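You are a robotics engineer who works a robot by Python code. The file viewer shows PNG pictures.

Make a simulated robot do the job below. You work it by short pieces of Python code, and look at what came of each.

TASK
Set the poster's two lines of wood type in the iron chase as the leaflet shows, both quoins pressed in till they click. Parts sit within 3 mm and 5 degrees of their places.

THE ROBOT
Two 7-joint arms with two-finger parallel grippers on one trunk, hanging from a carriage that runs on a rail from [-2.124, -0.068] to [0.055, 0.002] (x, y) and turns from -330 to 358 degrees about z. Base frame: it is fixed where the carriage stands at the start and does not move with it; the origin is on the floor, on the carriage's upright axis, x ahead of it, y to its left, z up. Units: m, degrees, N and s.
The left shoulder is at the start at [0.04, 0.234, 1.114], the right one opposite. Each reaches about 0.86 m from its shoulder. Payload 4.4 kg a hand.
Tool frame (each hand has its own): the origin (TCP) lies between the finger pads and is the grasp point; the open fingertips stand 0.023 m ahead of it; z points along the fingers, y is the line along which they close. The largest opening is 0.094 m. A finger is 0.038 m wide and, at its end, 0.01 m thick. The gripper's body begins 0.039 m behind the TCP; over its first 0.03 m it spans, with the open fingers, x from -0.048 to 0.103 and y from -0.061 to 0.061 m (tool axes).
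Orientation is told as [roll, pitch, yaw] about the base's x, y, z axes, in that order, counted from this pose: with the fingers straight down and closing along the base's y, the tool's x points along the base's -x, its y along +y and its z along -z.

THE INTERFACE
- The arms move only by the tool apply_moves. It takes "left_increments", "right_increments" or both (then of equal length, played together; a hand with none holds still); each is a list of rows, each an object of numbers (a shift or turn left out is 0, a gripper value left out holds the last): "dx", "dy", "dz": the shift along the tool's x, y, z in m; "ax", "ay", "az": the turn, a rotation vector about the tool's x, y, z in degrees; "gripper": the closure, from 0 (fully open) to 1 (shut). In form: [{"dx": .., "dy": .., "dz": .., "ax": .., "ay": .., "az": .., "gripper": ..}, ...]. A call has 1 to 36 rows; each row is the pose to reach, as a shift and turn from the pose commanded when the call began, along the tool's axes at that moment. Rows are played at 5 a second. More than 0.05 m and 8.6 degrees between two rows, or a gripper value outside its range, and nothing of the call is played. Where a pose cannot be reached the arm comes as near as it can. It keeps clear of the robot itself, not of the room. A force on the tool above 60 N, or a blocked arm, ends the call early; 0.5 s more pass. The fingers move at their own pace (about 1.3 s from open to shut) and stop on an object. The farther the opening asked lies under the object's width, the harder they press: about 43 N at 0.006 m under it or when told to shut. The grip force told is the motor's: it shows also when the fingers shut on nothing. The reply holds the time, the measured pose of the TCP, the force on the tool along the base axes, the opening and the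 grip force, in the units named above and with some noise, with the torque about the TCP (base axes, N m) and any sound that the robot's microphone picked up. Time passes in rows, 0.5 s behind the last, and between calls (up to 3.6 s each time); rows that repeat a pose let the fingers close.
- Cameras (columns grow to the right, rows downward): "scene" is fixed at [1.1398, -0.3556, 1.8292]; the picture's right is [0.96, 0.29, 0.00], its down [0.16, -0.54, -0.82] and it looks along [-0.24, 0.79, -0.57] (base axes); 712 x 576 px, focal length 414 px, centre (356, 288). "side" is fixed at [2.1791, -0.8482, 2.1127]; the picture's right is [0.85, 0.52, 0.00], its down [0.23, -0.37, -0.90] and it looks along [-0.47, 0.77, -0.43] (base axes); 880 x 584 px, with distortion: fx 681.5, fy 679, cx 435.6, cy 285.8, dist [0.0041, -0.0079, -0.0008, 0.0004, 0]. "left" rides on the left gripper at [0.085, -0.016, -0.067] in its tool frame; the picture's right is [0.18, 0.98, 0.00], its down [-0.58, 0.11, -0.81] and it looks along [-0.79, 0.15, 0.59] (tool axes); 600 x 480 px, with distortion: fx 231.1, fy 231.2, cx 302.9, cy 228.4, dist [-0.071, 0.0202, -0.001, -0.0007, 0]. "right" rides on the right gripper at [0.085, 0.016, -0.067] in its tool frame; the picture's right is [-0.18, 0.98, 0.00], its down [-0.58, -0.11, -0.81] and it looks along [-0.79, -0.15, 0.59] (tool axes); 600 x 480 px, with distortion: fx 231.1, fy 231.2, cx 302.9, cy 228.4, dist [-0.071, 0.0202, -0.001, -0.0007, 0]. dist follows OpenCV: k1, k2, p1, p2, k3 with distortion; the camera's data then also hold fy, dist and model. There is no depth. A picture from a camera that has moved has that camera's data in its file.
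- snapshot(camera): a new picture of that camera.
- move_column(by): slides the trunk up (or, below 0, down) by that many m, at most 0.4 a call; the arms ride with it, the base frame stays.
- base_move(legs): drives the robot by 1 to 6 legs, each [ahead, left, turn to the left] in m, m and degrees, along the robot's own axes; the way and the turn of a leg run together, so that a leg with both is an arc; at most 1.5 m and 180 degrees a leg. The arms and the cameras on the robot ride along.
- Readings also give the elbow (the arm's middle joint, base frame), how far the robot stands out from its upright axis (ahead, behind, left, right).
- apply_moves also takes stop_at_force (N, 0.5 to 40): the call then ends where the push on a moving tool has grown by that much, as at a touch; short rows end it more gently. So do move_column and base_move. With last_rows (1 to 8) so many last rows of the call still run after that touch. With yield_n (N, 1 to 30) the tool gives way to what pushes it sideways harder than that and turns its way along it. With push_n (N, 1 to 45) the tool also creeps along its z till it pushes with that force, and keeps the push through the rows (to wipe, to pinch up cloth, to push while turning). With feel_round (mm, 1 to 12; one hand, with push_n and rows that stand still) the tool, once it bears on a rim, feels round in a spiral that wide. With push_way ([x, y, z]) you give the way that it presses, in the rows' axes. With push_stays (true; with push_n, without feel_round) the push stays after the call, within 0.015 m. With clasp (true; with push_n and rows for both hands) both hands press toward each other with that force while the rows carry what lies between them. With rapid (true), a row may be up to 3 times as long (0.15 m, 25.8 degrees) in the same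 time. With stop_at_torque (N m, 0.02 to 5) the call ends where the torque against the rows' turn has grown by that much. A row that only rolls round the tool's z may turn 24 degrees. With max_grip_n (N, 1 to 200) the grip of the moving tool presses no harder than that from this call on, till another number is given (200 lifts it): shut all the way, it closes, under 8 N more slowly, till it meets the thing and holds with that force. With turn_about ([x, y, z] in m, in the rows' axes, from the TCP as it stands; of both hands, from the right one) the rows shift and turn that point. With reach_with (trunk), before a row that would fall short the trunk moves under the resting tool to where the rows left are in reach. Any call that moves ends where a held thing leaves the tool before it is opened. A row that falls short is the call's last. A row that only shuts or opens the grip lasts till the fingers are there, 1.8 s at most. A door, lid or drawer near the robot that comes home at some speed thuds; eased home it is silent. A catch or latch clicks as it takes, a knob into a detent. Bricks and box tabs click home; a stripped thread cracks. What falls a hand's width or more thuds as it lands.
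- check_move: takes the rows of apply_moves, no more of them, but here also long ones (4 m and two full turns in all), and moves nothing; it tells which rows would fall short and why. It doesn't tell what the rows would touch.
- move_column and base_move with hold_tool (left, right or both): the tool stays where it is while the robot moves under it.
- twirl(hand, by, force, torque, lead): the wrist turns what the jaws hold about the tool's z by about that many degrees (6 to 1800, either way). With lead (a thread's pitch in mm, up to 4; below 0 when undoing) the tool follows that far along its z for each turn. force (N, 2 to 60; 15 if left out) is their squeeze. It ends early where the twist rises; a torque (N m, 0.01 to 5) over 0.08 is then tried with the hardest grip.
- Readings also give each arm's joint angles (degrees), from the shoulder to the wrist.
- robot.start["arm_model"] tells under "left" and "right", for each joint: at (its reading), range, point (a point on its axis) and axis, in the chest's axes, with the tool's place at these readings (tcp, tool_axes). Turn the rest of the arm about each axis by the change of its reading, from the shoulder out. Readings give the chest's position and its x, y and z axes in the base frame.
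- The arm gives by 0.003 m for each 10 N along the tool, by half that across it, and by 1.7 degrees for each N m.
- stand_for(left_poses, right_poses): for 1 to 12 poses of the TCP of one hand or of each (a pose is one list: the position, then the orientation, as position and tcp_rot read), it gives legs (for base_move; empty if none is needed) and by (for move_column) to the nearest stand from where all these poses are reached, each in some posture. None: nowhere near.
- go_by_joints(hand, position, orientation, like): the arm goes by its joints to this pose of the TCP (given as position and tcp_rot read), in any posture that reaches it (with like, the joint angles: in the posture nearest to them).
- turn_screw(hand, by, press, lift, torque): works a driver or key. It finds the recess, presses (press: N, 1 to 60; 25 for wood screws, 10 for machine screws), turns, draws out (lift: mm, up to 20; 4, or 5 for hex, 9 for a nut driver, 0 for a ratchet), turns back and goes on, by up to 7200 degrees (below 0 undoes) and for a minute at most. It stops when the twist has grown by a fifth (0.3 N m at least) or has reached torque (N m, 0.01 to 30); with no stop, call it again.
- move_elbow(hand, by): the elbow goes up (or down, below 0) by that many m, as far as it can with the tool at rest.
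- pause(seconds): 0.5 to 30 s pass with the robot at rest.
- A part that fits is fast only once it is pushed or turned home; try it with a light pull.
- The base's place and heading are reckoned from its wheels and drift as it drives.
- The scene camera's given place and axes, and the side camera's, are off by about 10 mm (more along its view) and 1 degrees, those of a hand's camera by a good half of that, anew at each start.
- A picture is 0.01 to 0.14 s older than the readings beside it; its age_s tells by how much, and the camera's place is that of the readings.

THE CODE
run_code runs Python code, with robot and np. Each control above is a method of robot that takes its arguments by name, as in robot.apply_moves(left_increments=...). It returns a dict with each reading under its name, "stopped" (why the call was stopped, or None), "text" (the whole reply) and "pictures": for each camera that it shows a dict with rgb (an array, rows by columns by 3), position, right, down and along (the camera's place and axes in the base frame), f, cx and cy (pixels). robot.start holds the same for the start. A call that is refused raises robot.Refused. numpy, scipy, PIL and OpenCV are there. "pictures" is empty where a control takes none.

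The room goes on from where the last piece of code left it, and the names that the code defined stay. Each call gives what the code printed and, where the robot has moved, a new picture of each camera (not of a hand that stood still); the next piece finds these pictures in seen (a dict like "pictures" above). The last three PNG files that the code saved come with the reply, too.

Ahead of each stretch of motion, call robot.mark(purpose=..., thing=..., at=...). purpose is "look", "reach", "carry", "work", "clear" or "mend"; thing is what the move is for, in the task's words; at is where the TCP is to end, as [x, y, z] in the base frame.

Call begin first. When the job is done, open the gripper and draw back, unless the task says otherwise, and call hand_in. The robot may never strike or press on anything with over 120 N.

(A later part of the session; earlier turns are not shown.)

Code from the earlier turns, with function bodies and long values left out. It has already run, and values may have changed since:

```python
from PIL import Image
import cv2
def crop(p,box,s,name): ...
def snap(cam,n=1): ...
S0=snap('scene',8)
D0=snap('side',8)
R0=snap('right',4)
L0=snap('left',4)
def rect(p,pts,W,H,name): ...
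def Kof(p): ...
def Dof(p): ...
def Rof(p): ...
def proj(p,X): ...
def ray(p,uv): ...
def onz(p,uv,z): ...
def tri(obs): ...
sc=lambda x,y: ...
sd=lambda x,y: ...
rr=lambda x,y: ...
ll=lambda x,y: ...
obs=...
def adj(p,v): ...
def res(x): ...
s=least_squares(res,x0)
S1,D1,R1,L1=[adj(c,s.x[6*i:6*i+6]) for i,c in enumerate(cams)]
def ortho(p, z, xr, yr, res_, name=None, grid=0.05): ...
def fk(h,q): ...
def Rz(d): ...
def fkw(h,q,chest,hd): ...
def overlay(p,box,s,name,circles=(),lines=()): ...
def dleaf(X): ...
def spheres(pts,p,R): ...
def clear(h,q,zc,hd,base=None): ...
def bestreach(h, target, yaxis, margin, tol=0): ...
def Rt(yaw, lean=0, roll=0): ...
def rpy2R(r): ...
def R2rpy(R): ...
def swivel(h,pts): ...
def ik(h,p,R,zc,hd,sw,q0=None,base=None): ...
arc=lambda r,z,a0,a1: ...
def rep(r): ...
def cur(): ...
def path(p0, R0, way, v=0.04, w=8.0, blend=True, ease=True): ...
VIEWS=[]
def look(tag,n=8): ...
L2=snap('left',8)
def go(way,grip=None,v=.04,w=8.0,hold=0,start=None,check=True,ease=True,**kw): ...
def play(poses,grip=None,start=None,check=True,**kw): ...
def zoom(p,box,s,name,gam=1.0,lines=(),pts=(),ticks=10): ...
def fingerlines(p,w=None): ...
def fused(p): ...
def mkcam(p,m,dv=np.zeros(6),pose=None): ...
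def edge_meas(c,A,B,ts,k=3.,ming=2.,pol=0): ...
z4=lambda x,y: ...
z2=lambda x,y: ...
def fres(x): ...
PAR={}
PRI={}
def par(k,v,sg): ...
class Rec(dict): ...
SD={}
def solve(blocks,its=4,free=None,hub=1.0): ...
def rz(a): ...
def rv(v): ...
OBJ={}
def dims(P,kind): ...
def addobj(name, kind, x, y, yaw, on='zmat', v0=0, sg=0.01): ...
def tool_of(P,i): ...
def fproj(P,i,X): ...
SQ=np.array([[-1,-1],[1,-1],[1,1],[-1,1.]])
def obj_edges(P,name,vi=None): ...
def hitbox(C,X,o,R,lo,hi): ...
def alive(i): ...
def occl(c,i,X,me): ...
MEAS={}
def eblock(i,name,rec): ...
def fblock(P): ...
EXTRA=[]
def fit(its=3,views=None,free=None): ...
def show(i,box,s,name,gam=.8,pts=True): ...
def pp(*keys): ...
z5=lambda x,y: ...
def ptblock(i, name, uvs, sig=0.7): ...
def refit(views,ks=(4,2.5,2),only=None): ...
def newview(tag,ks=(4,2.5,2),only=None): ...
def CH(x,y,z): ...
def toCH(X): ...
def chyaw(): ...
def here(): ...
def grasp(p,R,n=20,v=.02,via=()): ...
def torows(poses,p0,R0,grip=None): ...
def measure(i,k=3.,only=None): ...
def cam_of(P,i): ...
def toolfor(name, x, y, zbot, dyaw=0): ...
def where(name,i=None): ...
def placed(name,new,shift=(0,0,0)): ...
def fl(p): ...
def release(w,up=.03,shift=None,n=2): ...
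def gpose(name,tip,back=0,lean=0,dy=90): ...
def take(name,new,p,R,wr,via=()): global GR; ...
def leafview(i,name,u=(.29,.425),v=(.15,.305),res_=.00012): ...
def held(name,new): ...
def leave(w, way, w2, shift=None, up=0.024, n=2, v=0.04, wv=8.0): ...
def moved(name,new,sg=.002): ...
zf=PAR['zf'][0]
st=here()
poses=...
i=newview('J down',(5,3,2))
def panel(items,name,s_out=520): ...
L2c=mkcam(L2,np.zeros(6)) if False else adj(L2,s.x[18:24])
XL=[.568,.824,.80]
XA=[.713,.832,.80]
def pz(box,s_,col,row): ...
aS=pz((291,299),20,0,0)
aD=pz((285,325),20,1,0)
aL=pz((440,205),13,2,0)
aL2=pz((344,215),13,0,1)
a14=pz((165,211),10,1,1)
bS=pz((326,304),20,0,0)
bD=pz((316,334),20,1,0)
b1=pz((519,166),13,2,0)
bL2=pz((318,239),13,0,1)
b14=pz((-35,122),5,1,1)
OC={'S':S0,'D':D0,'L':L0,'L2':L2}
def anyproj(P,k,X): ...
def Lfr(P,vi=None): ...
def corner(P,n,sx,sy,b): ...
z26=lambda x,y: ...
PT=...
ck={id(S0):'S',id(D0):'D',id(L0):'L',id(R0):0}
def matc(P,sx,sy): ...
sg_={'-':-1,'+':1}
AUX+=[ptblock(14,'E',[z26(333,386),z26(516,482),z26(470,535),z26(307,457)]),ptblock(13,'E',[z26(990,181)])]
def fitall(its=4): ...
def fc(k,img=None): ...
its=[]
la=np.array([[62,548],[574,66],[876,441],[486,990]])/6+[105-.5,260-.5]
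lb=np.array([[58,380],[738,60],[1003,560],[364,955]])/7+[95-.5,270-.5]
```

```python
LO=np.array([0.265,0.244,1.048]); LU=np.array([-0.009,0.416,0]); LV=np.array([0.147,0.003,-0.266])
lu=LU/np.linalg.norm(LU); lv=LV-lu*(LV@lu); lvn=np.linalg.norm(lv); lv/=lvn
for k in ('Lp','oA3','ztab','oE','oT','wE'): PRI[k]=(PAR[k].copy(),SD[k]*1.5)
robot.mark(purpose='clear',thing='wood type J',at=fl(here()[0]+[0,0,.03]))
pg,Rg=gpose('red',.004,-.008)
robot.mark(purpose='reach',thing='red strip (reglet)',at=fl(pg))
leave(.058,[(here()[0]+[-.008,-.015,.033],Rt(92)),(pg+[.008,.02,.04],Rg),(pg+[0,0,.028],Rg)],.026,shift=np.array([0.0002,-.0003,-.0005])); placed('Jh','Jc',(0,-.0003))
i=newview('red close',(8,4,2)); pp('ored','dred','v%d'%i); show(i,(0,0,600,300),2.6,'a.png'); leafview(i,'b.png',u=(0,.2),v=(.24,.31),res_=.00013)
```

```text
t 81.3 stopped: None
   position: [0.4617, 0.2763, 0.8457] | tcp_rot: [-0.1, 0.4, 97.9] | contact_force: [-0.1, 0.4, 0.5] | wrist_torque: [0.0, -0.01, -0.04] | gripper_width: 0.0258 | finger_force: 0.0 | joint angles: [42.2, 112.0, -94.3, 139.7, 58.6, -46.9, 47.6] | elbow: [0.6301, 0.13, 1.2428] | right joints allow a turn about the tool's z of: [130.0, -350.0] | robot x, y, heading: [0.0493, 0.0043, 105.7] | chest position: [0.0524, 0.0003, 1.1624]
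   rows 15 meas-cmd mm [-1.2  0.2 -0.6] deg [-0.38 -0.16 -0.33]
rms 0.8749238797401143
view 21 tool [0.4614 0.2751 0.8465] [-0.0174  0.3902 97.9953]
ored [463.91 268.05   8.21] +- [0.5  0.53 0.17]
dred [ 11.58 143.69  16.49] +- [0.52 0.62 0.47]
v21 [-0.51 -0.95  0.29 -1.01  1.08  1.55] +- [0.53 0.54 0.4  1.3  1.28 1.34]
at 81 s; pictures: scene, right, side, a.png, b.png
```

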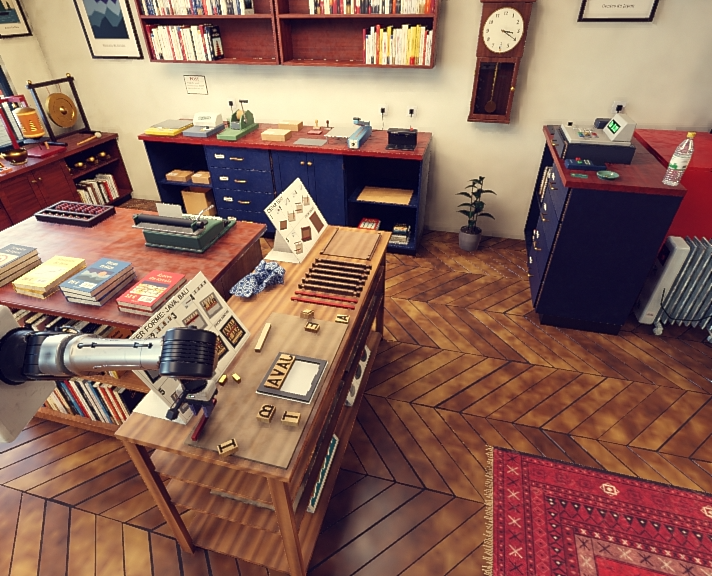

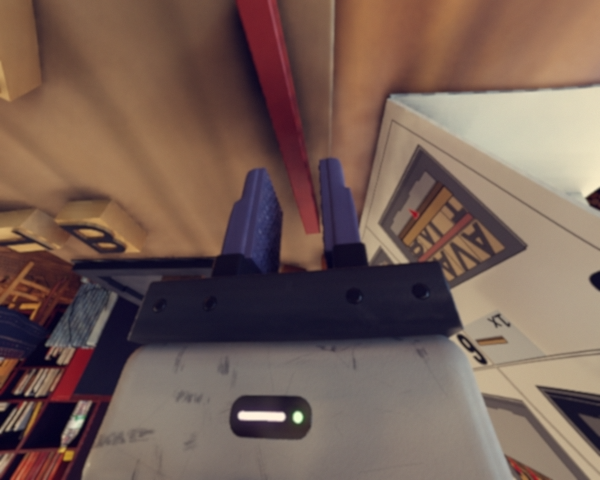

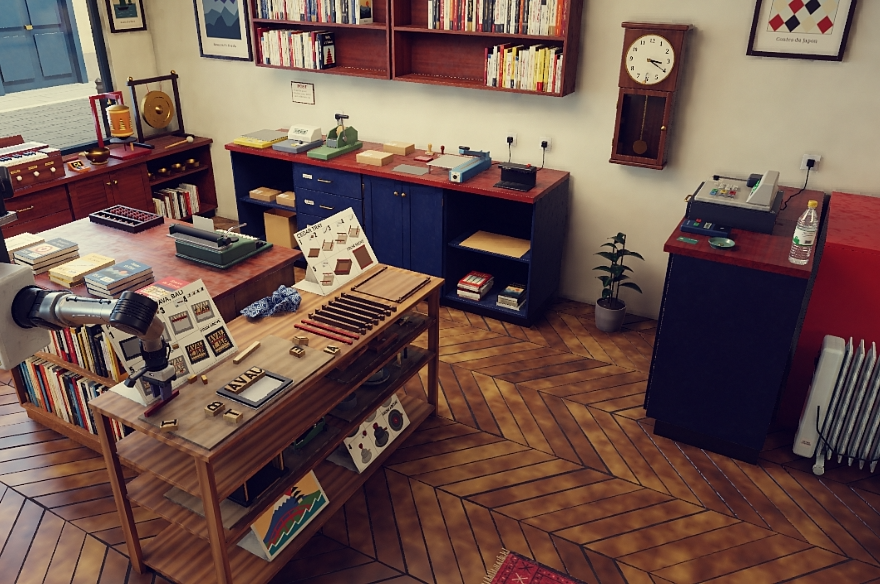

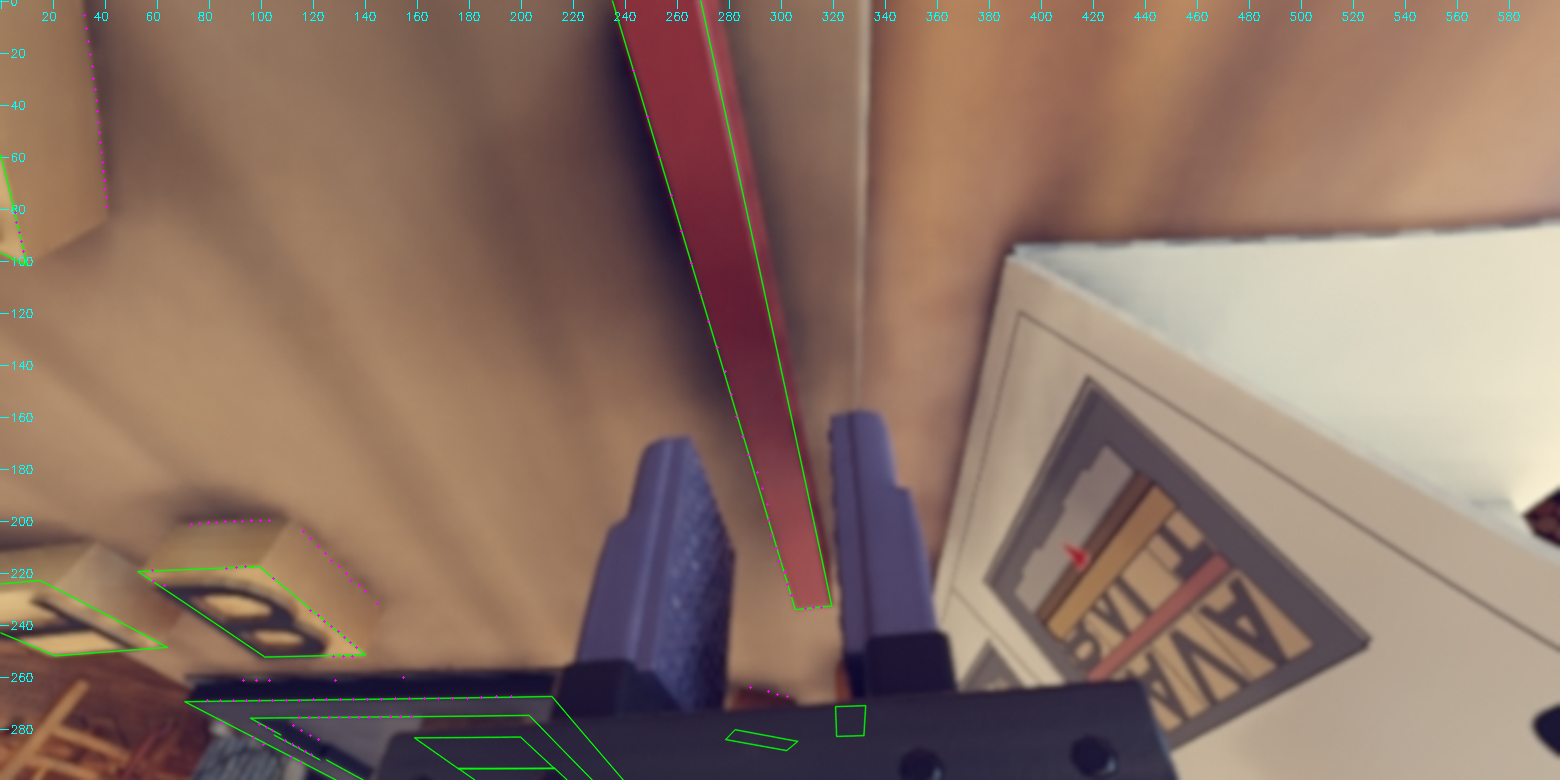

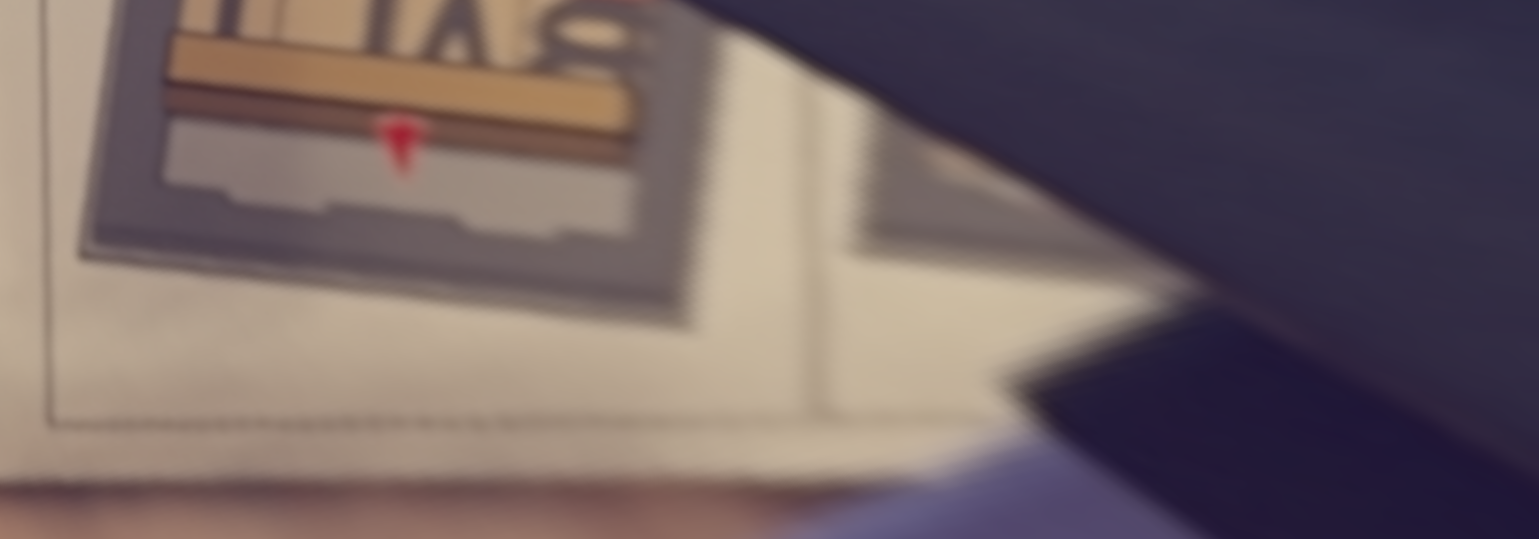

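```python
pg,Rg=gpose('red',.004,.003)
take('red','redh',pg,Rg,(.006,.014),via=[(pg+[0,0.001,.014],Rg)])
zf=PAR['zf'][0]; pt,Rr=toolfor('redh',.003,0,zf+.016)
robot.mark(purpose='carry',thing='red strip (reglet)',at=fl(pt-[0,0,.016]))
go([(pg+[0.008,.004,.032],Rg),(pg+[.03,.03,.042],Rg),(pt+[-.004,-.01,.024],Rr),(pt+[0,0,.012],Rr),(pt,Rr)],v=.025,w=6)
i=newview('red over',(6,3,2)); where('redh'); [where(n) for n in ('A1c3','Vc3','A2c','Jc')]; pp('gredh','dred','chase','cin','v%d'%i); show(i,(0,0,600,300),2.6,'a.png')
```

```text
t 83.2 stopped: None
   position: [0.4647, 0.2662, 0.8186] | tcp_rot: [0.1, -0.2, 98.2] | contact_force: [0.9, 0.1, -0.3] | mean force: [0.14, -0.08, 0.05] | wrist_torque: [0.01, -0.01, 0.02] | gripper_width: 0.0106 | finger_force: 43.3 | joint angles: [43.3, 109.4, -100.7, 137.6, 51.6, -43.9, 51.0] | elbow: [0.6344, 0.1363, 1.2283] | right joints allow a turn about the tool's z of: [130.0, -350.0] | robot x, y, heading: [0.0493, 0.0043, 105.7] | chest position: [0.0525, 0.0003, 1.1621]
   rows 6 meas-cmd mm [0.4 1.1 0.3] deg [ 0.18  0.13 -0.01]
t 86.8 stopped: None
   position: [0.6539, 0.5008, 0.839] | tcp_rot: [-0.1, -0.2, 91.8] | contact_force: [-0.6, 0.3, -0.2] | wrist_torque: [0.0, 0.03, -0.01] | gripper_width: 0.0106 | finger_force: 42.8 | joint angles: [44.9, 93.3, -76.7, 80.2, 98.6, -59.0, -1.2] | elbow: [0.6247, 0.2156, 1.1604] | right joints allow a turn about the tool's z of: [170.0, -170.0] | robot x, y, heading: [0.0493, 0.0043, 105.7] | chest position: [0.0518, 0.0016, 1.1626]
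   rows 16 meas-cmd mm [1.7 2.4 1.7] deg [ 0.2  -0.09 -0.06]
rms 0.8635956606997434
view 22 tool [0.653 0.5   0.838] [-0.0134 -0.2069 91.8499]
redh in chase mm [3.85 1.66] bottom over floor 16.91 rpy [ 0.25 -0.02 -0.03]
A1c3 in chase mm [-44.23 -53.64] bottom over floor 0.0 rpy [0.  0.  0.1]
Vc3 in chase mm [-44.49 -15.51] bottom over floor 0.0 rpy [ 0.   0.  -0.1]
A2c in chase mm [-44.87  22.16] bottom over floor 0.0 rpy [0.   0.   0.04]
Jc in chase mm [-44.89  57.56] bottom over floor 0.0 rpy [0.   0.   0.16]
gredh [-0.03 -0.05 -0.2   0.04 -0.76  0.32] +- [0.4  0.2  0.69 3.   5.72 2.42]
dred [ 12.04 143.71  16.45] +- [0.15 0.6  0.47]
chase [649.14 501.3    1.87] +- [0.3  0.35 0.09]
cin [141.18 145.47] +- [0.26 0.26]
v22 [-0.09 -0.51 -0.53 -0.2   1.8  -0.35] +- [0.3  0.31 0.28 1.19 1.1  0.94]
at 87 s; pictures: scene, right, side, a.png
```

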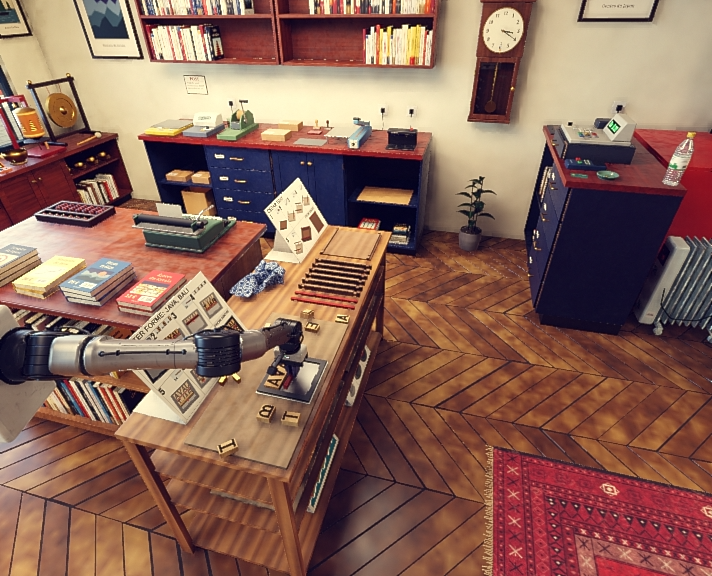

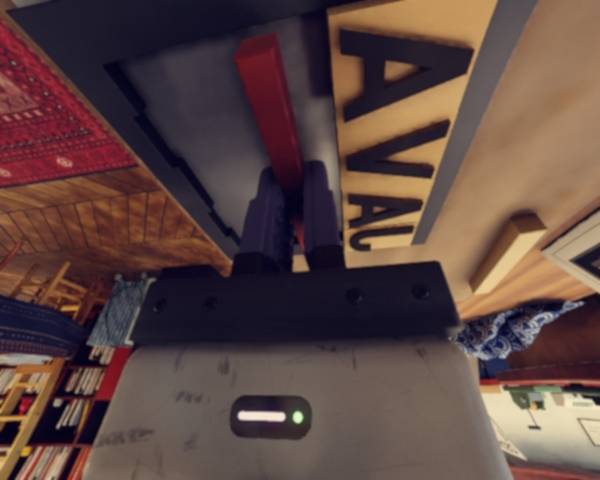

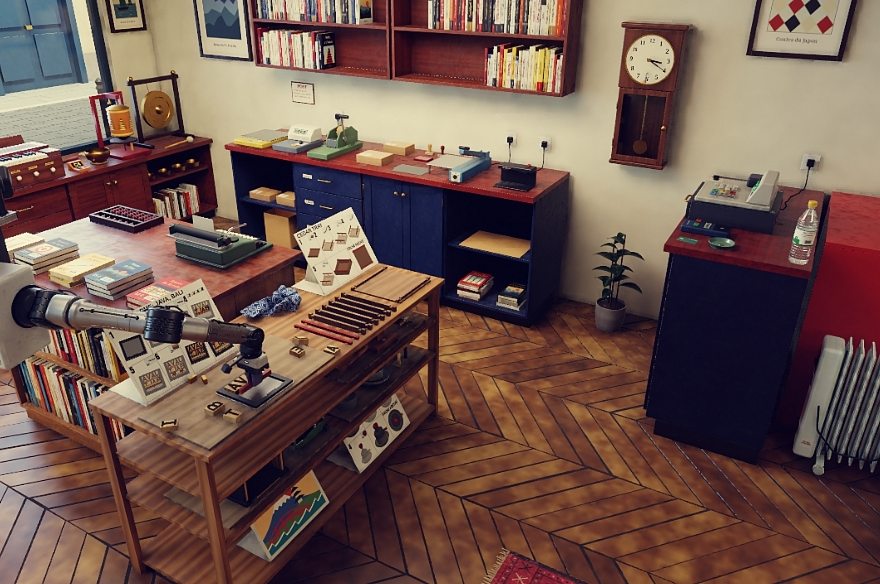

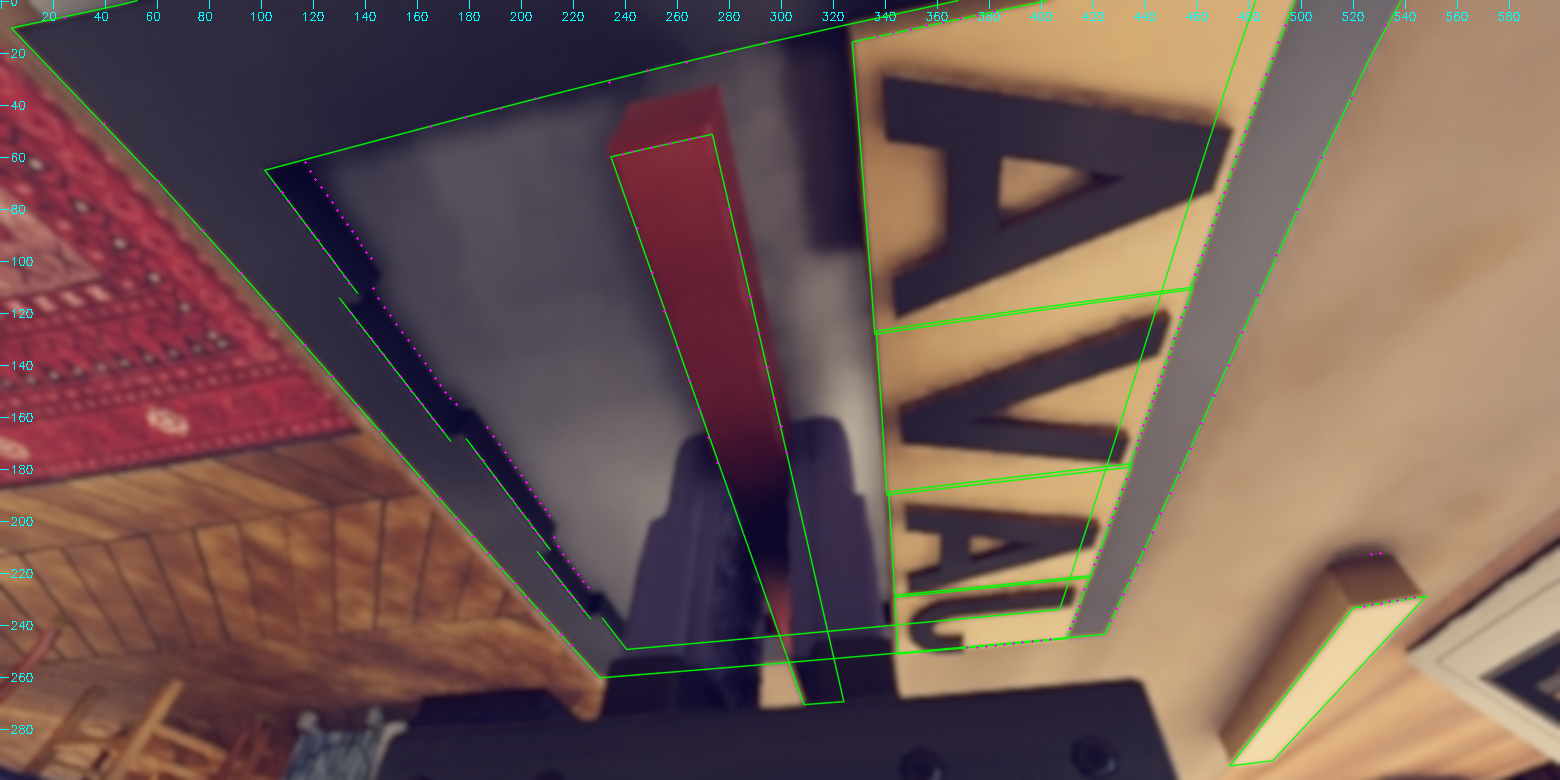

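```python
zf=PAR['zf'][0]; st=here()
poses=[toolfor('redh',x/1e3,y/1e3,zf+z/1e3) for x,y,z in [(3.4,.6,14.5),(3,.2,12),(3,.2,9.5),(3,.2,7),(3,.2,4),(3,.2,1.5),(3,.2,-.3)]]
play(poses,None,st,stop_at_force=3)
i=newview('red down',(5,3,2)); where('redh'); show(i,(0,0,600,300),2.6,'a.png')
```

```text
t 88.5 stopped: None
   position: [0.6527, 0.4986, 0.8219] | tcp_rot: [-0.1, -0.2, 91.8] | contact_force: [0.0, -0.9, -0.2] | wrist_torque: [-0.02, 0.0, 0.01] | gripper_width: 0.0106 | finger_force: 43.4 | joint angles: [43.8, 92.0, -77.7, 78.9, 98.9, -57.0, -1.6] | elbow: [0.6225, 0.2198, 1.1573] | right joints allow a turn about the tool's z of: [170.0, -170.0] | robot x, y, heading: [0.0493, 0.0043, 105.7] | chest position: [0.0517, 0.0015, 1.1626]
   rows 7 meas-cmd mm [0.5 0.  1.1] deg [ 0.25 -0.09 -0.08]
rms 0.8521828701264281
view 23 tool [0.6527 0.4993 0.8216] [ 0.0551 -0.1996 91.9046]
redh in chase mm [3.61 0.94] bottom over floor 0.61 rpy [ 0.26  0.05 -0.01]
at 89 s; pictures: scene, right, side, a.png
```

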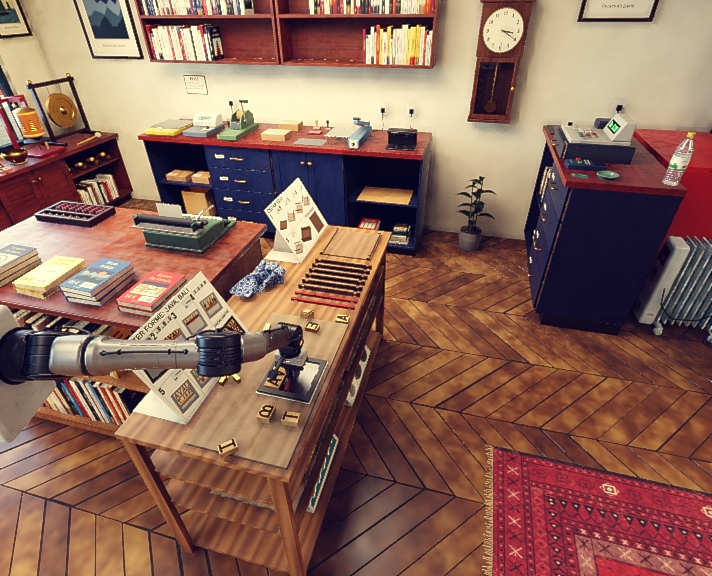

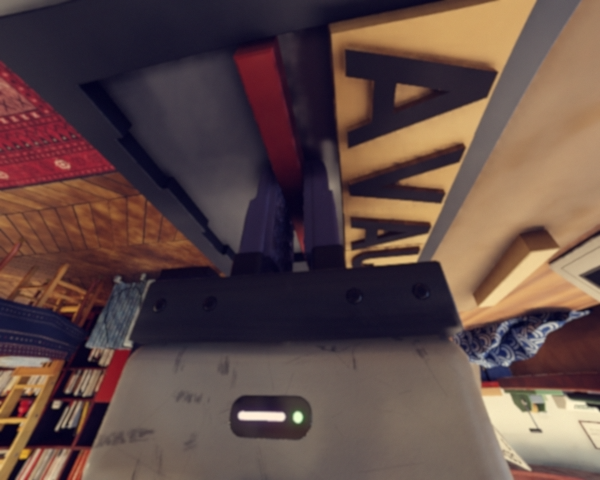

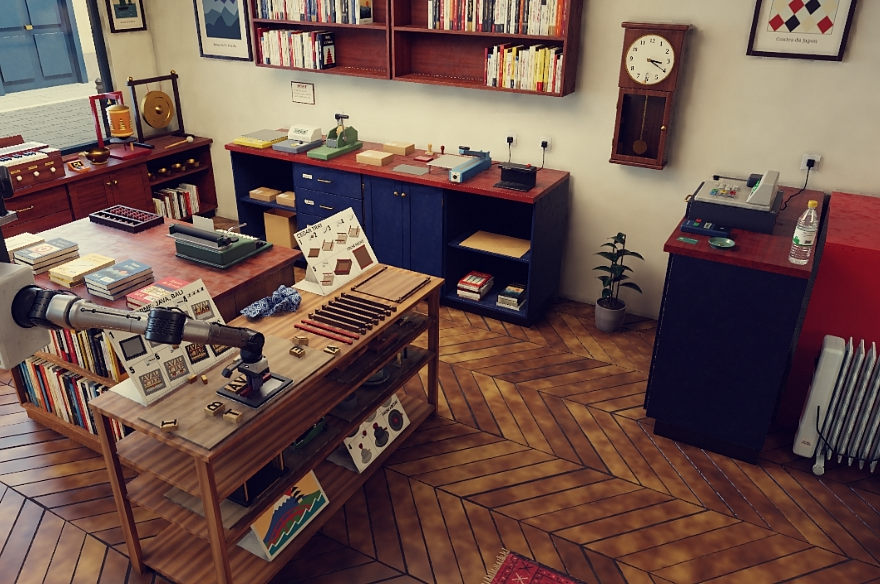

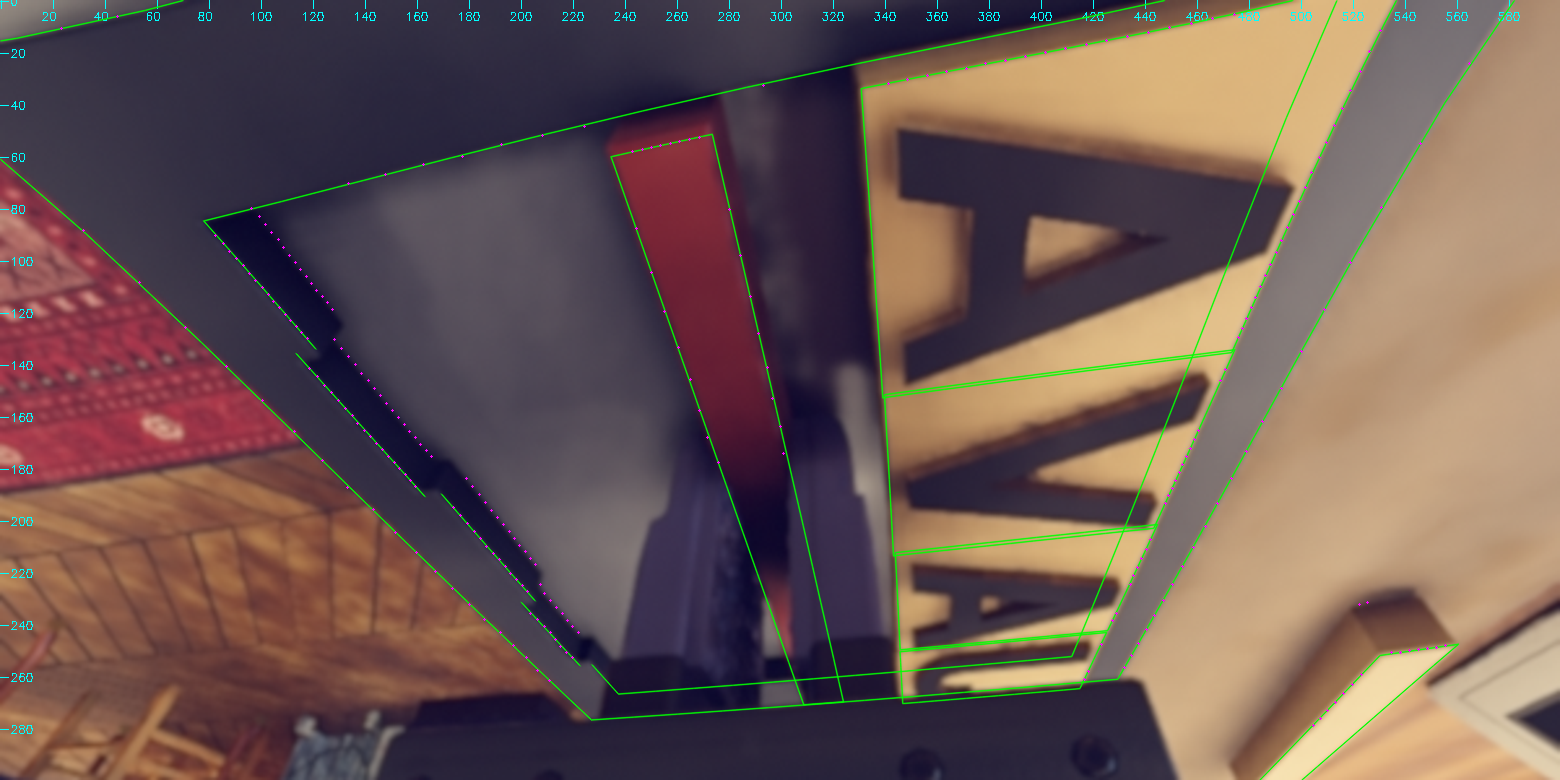

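```python
zf=PAR['zf'][0]; st=here(); Rr=Rt(90+chyaw())
TP=lambda x,y,tip,R=None:(CH(x/1e3,y/1e3,PAR['zf'][0]+.023+tip/1e3),Rt(90+chyaw()) if R is None else R)
l=toCH(st[0])*1e3; print(l)
robot.mark(purpose='work',thing='red strip (reglet)',at=fl(TP(10,0,3)[0]))
poses=[TP(l[0],l[1]-.6,4.2)]*3+[TP(l[0],-2,11),TP(l[0],-1,22),TP(10,0,26),TP(26,0,26),TP(32,0,21),TP(32,0,9),TP(31,0,3)]
play(poses,[None]+[.017]*10,st); placed('redh','redc',(-.018,-.001))
play([TP(x,0,3) for x in (27,22.5,18,14.5,12.5,11,10,9,8,7)],None,stop_at_force=4)
for n in ('A1c3','Vc3','A2c','Jc'): moved(n,n+'x',.001)
i=newview('red pushed',(5,3,2)); print(toCH(here()[0])); [where(n) for n in ('redc','A1c3x','Vc3x','A2cx','Jcx')]; pp('chase','owood'); show(i,(0,0,600,300),2.6,'a.png')
```

```text
[  3.5456  -2.1244 821.6267]
t 91.0 stopped: None
   position: [0.6796, 0.5013, 0.8201] | tcp_rot: [0.1, 0.2, 91.9] | contact_force: [-0.5, -0.3, 0.4] | wrist_torque: [-0.03, -0.02, -0.01] | gripper_width: 0.0164 | finger_force: 0.0 | joint angles: [43.1, 90.8, -77.2, 72.6, 102.2, -58.0, -7.8] | elbow: [0.6213, 0.2296, 1.151] | right joints allow a turn about the tool's z of: [180.0, -160.0] | robot x, y, heading: [0.0493, 0.0043, 105.7] | chest position: [0.0517, 0.0015, 1.1626]
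   rows 10 meas-cmd mm [-0.5 -1.  -0.2] deg [-0.2   0.09  0.03]
t 93.8 stopped: stopped in row 10 (right hand): the force on the tool changed by as much as was asked; the commanded pose now lies on the row's line, as far along as the tool got
   position: [0.6593, 0.5019, 0.8212] | tcp_rot: [0.0, 0.1, 91.9] | contact_force: [3.0, 0.0, -0.1] | wrist_torque: [0.02, -0.06, 0.0] | gripper_width: 0.0164 | finger_force: 0.2 | joint angles: [42.9, 91.5, -76.7, 77.3, 99.6, -57.5, -2.9] | elbow: [0.623, 0.225, 1.1544] | right joints allow a turn about the tool's z of: [170.0, -160.0] | robot x, y, heading: [0.0493, 0.0043, 105.7] | chest position: [0.0522, 0.0016, 1.1626] | stopped in row 10 (right hand): the force on the tool changed by as much as was asked; the commanded pose now lies on the row's line, as far along as the tool got
rms 0.8423299270589483
view 24 tool [0.6591 0.501  0.8206] [ 0.0199  0.1229 91.8244]
[ 0.0096 -0.0008  0.8206]
redc in chase mm [-14.9   -0.43] bottom over floor 0.0 rpy [ 0.    0.   -0.38]
A1c3x in chase mm [-45.76 -55.56] bottom over floor 0.0 rpy [ 0.    0.   -0.09]
Vc3x in chase mm [-45.8  -15.71] bottom over floor 0.0 rpy [0.   0.   0.11]
A2cx in chase mm [-45.9  21.9] bottom over floor 0.0 rpy [0.   0.   0.12]
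Jcx in chase mm [-46.08  57.33] bottom over floor 0.0 rpy [0.   0.   0.25]
chase [649.45 501.52   1.87] +- [0.26 0.32 0.09]
owood [465.9  645.33  10.43] +- [0.45 0.67 0.13]
at 94 s; pictures: scene, right, side, a.png
```

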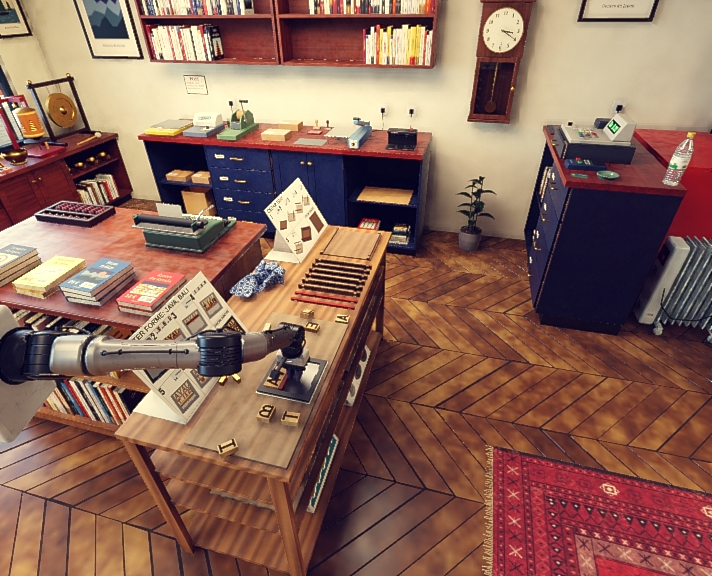

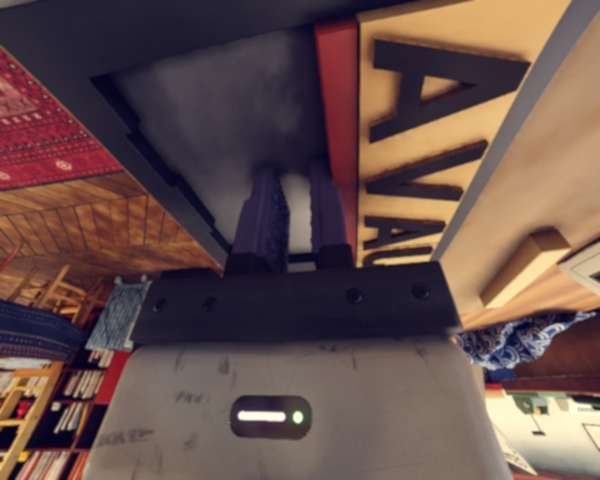

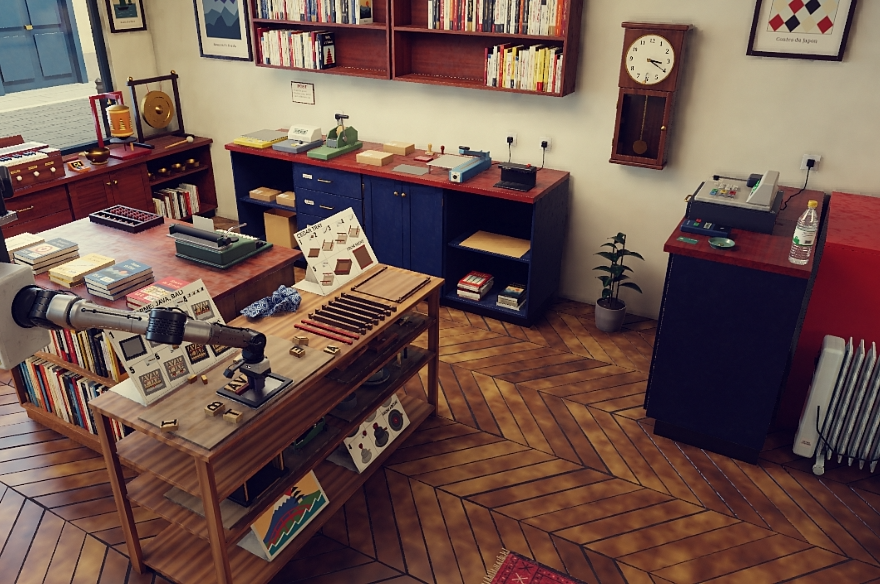

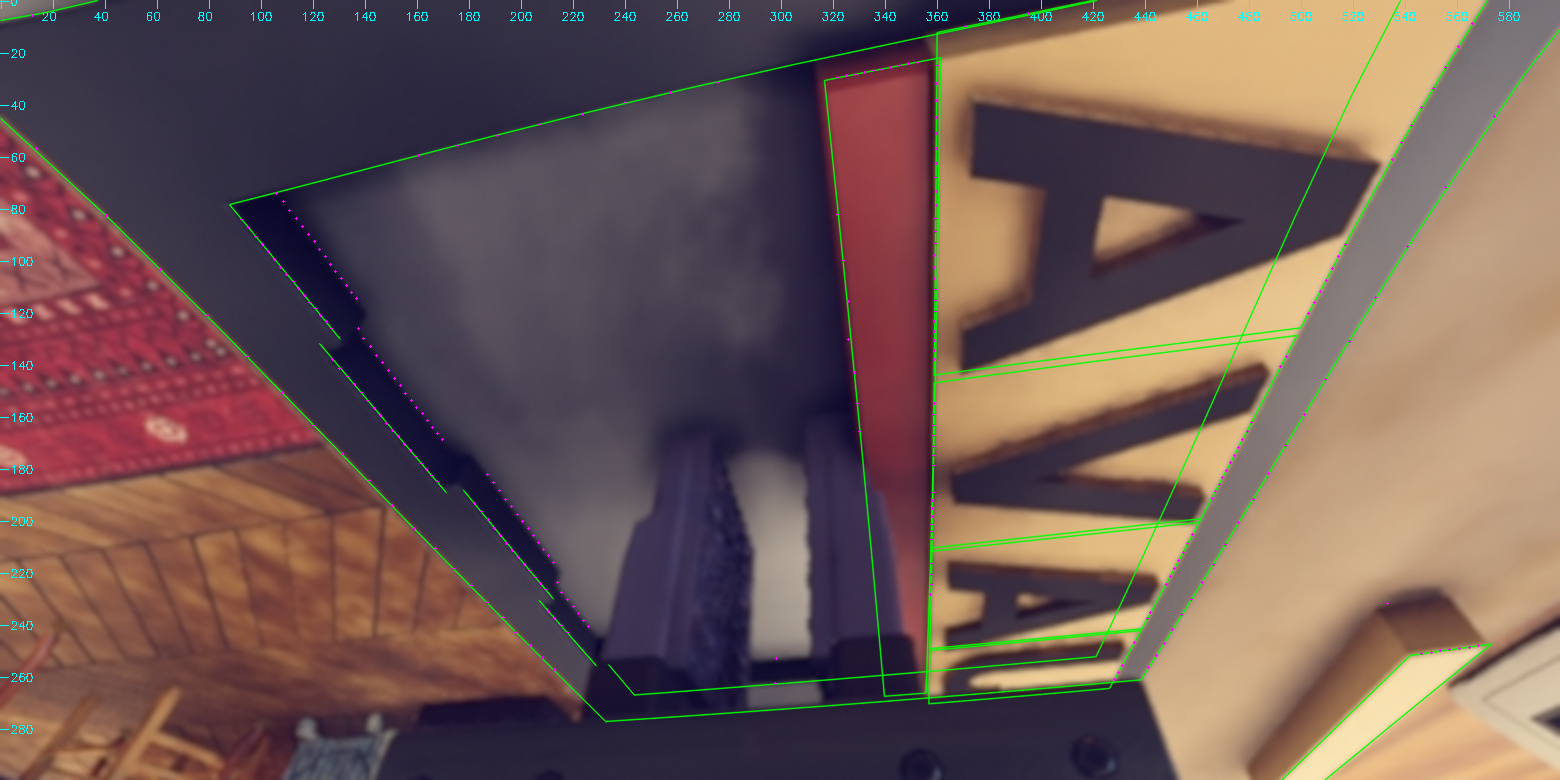

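```python
for n in ('A1c3x','Vc3x','A2cx','Jcx'): OBJ[n]['skip']=True; MEAS.pop((24,n),None)
PAR['oA1c3x'][:2]=CH(-.0455,-.0536,0)[:2]
def topview(i,n,dz=.003,half=(.032,.028),res_=.000125):
    c=cam_of(PAR,i); o,R=OBJ[n]['frame'](PAR,i); d=dims(PAR,OBJ[n]['kind'])
    Y,X=np.meshgrid(np.arange(-half[1],half[1],res_),np.arange(-half[0],half[0],res_)); W=np.c_[X.ravel(),Y.ravel(),np.full(X.size,dz)]@R.T+o
    uv=proj(c,W).astype(np.float32); im=np.clip(cv2.remap(c['rgb'].astype(np.float32),uv[:,0].reshape(X.shape),uv[:,1].reshape(X.shape),cv2.INTER_CUBIC),0,255).astype(np.uint8)
    cv2.rectangle(im,(int((half[1]-d[1]/2)/res_),int((half[0]-d[0]/2)/res_)),(int((half[1]+d[1]/2)/res_),int((half[0]+d[0]/2)/res_)),(0,255,0),1); return im
Image.fromarray(np.vstack([np.hstack([topview(3,'I'),topview(5,'I'),topview(3,'V')]),np.hstack([topview(3,'B'),topview(10,'B'),topview(15,'J')])])).save('a.png')
leafview(14,'b.png',u=(.305,.405),v=(.185,.285),res_=.0001)
```

```text
at 94 s; pictures: a.png, b.png
```

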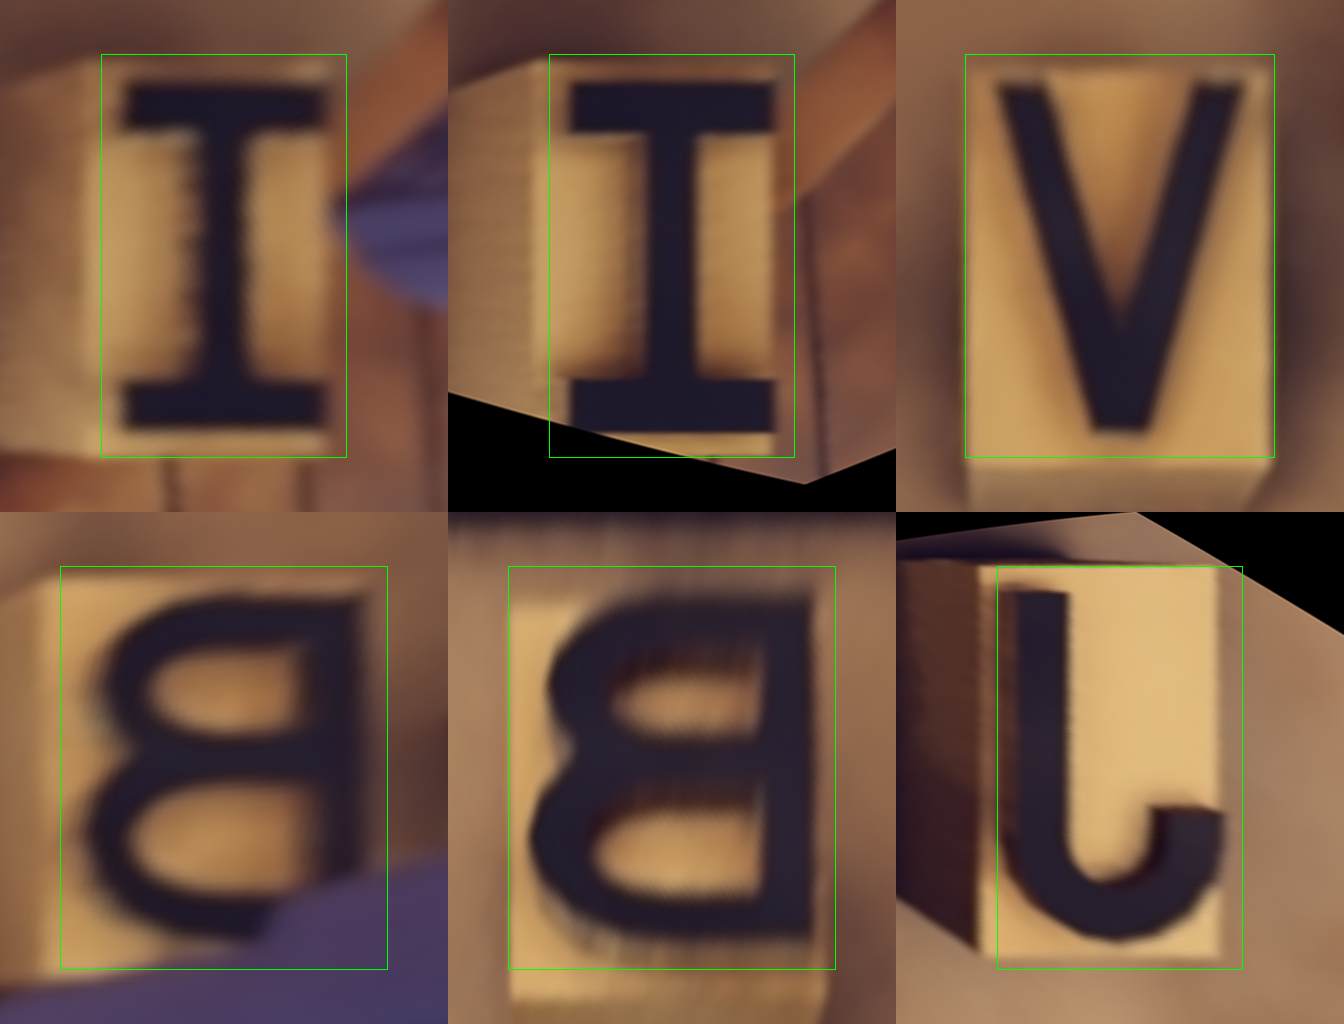

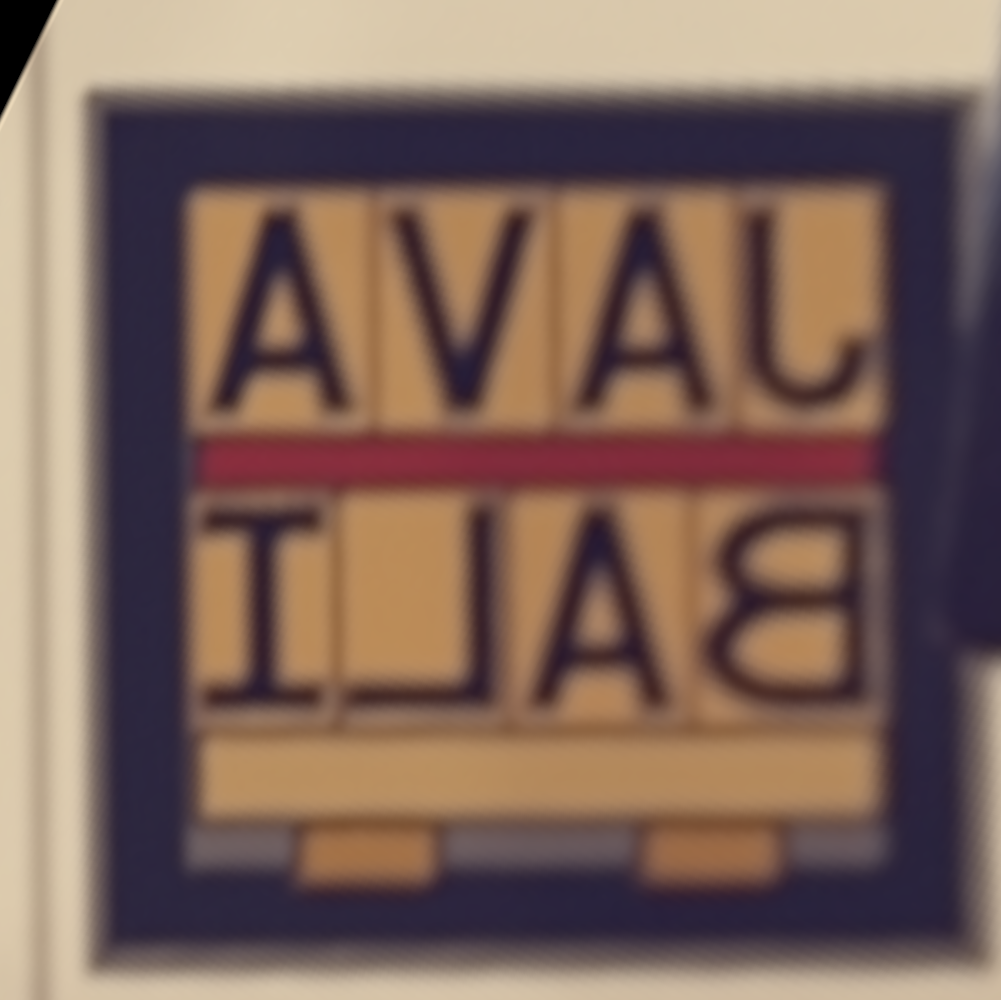

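```python
pg,Rg=gpose('I',.0110,0,dy=-180)
robot.mark(purpose='reach',thing='wood type I',at=fl(pg))
st=here(); p,R=st
poses=[(p+[.003,0,.004],R),(p+[.006,-.002,.022],R)]+path(p+[.006,-.002,.022],R,[(p+[.004,-.03,.04],Rt(88)),(pg+[.005,.02,.036],Rt(49)),(pg+[0,0,.024],Rg)])
play(poses,[None]*3+[.044]*(len(poses)-3),st)
i=newview('I close',(6,3,2)); pp('oI','wI','v%d'%i); show(i,(0,0,600,300),2.6,'a.png')
```

```text
t 96.5 stopped: None
   position: [0.5837, 0.1975, 0.8491] | tcp_rot: [0.1, -0.1, 46.0] | contact_force: [0.6, 0.0, -0.1] | wrist_torque: [-0.01, -0.01, 0.02] | gripper_width: 0.0437 | finger_force: 0.1 | joint angles: [38.3, 125.8, -107.5, 128.3, 71.5, -24.8, 69.0] | elbow: [0.6102, 0.0672, 1.3083] | right joints allow a turn about the tool's z of: [120.0, -360.0] | robot x, y, heading: [0.0493, 0.0043, 105.7] | chest position: [0.0518, 0.0014, 1.1624]
   rows 12 meas-cmd mm [-2.5 -0.1 -0.1] deg [ 0.14  0.   -0.15]
rms 0.8502601390772817
view 25 tool [0.5835 0.1965 0.8496] [ 0.0499 -0.1205 46.0209]
oI [585.92 197.67 226.16] +- [0.44 0.43 0.16]
wI [30.72] +- [0.11]
v25 [ 0.25 -0.73 -0.06  0.12 -0.35 -0.04] +- [0.5  0.44 0.52 1.54 1.98 1.95]
at 97 s; pictures: scene, right, side, a.png
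```

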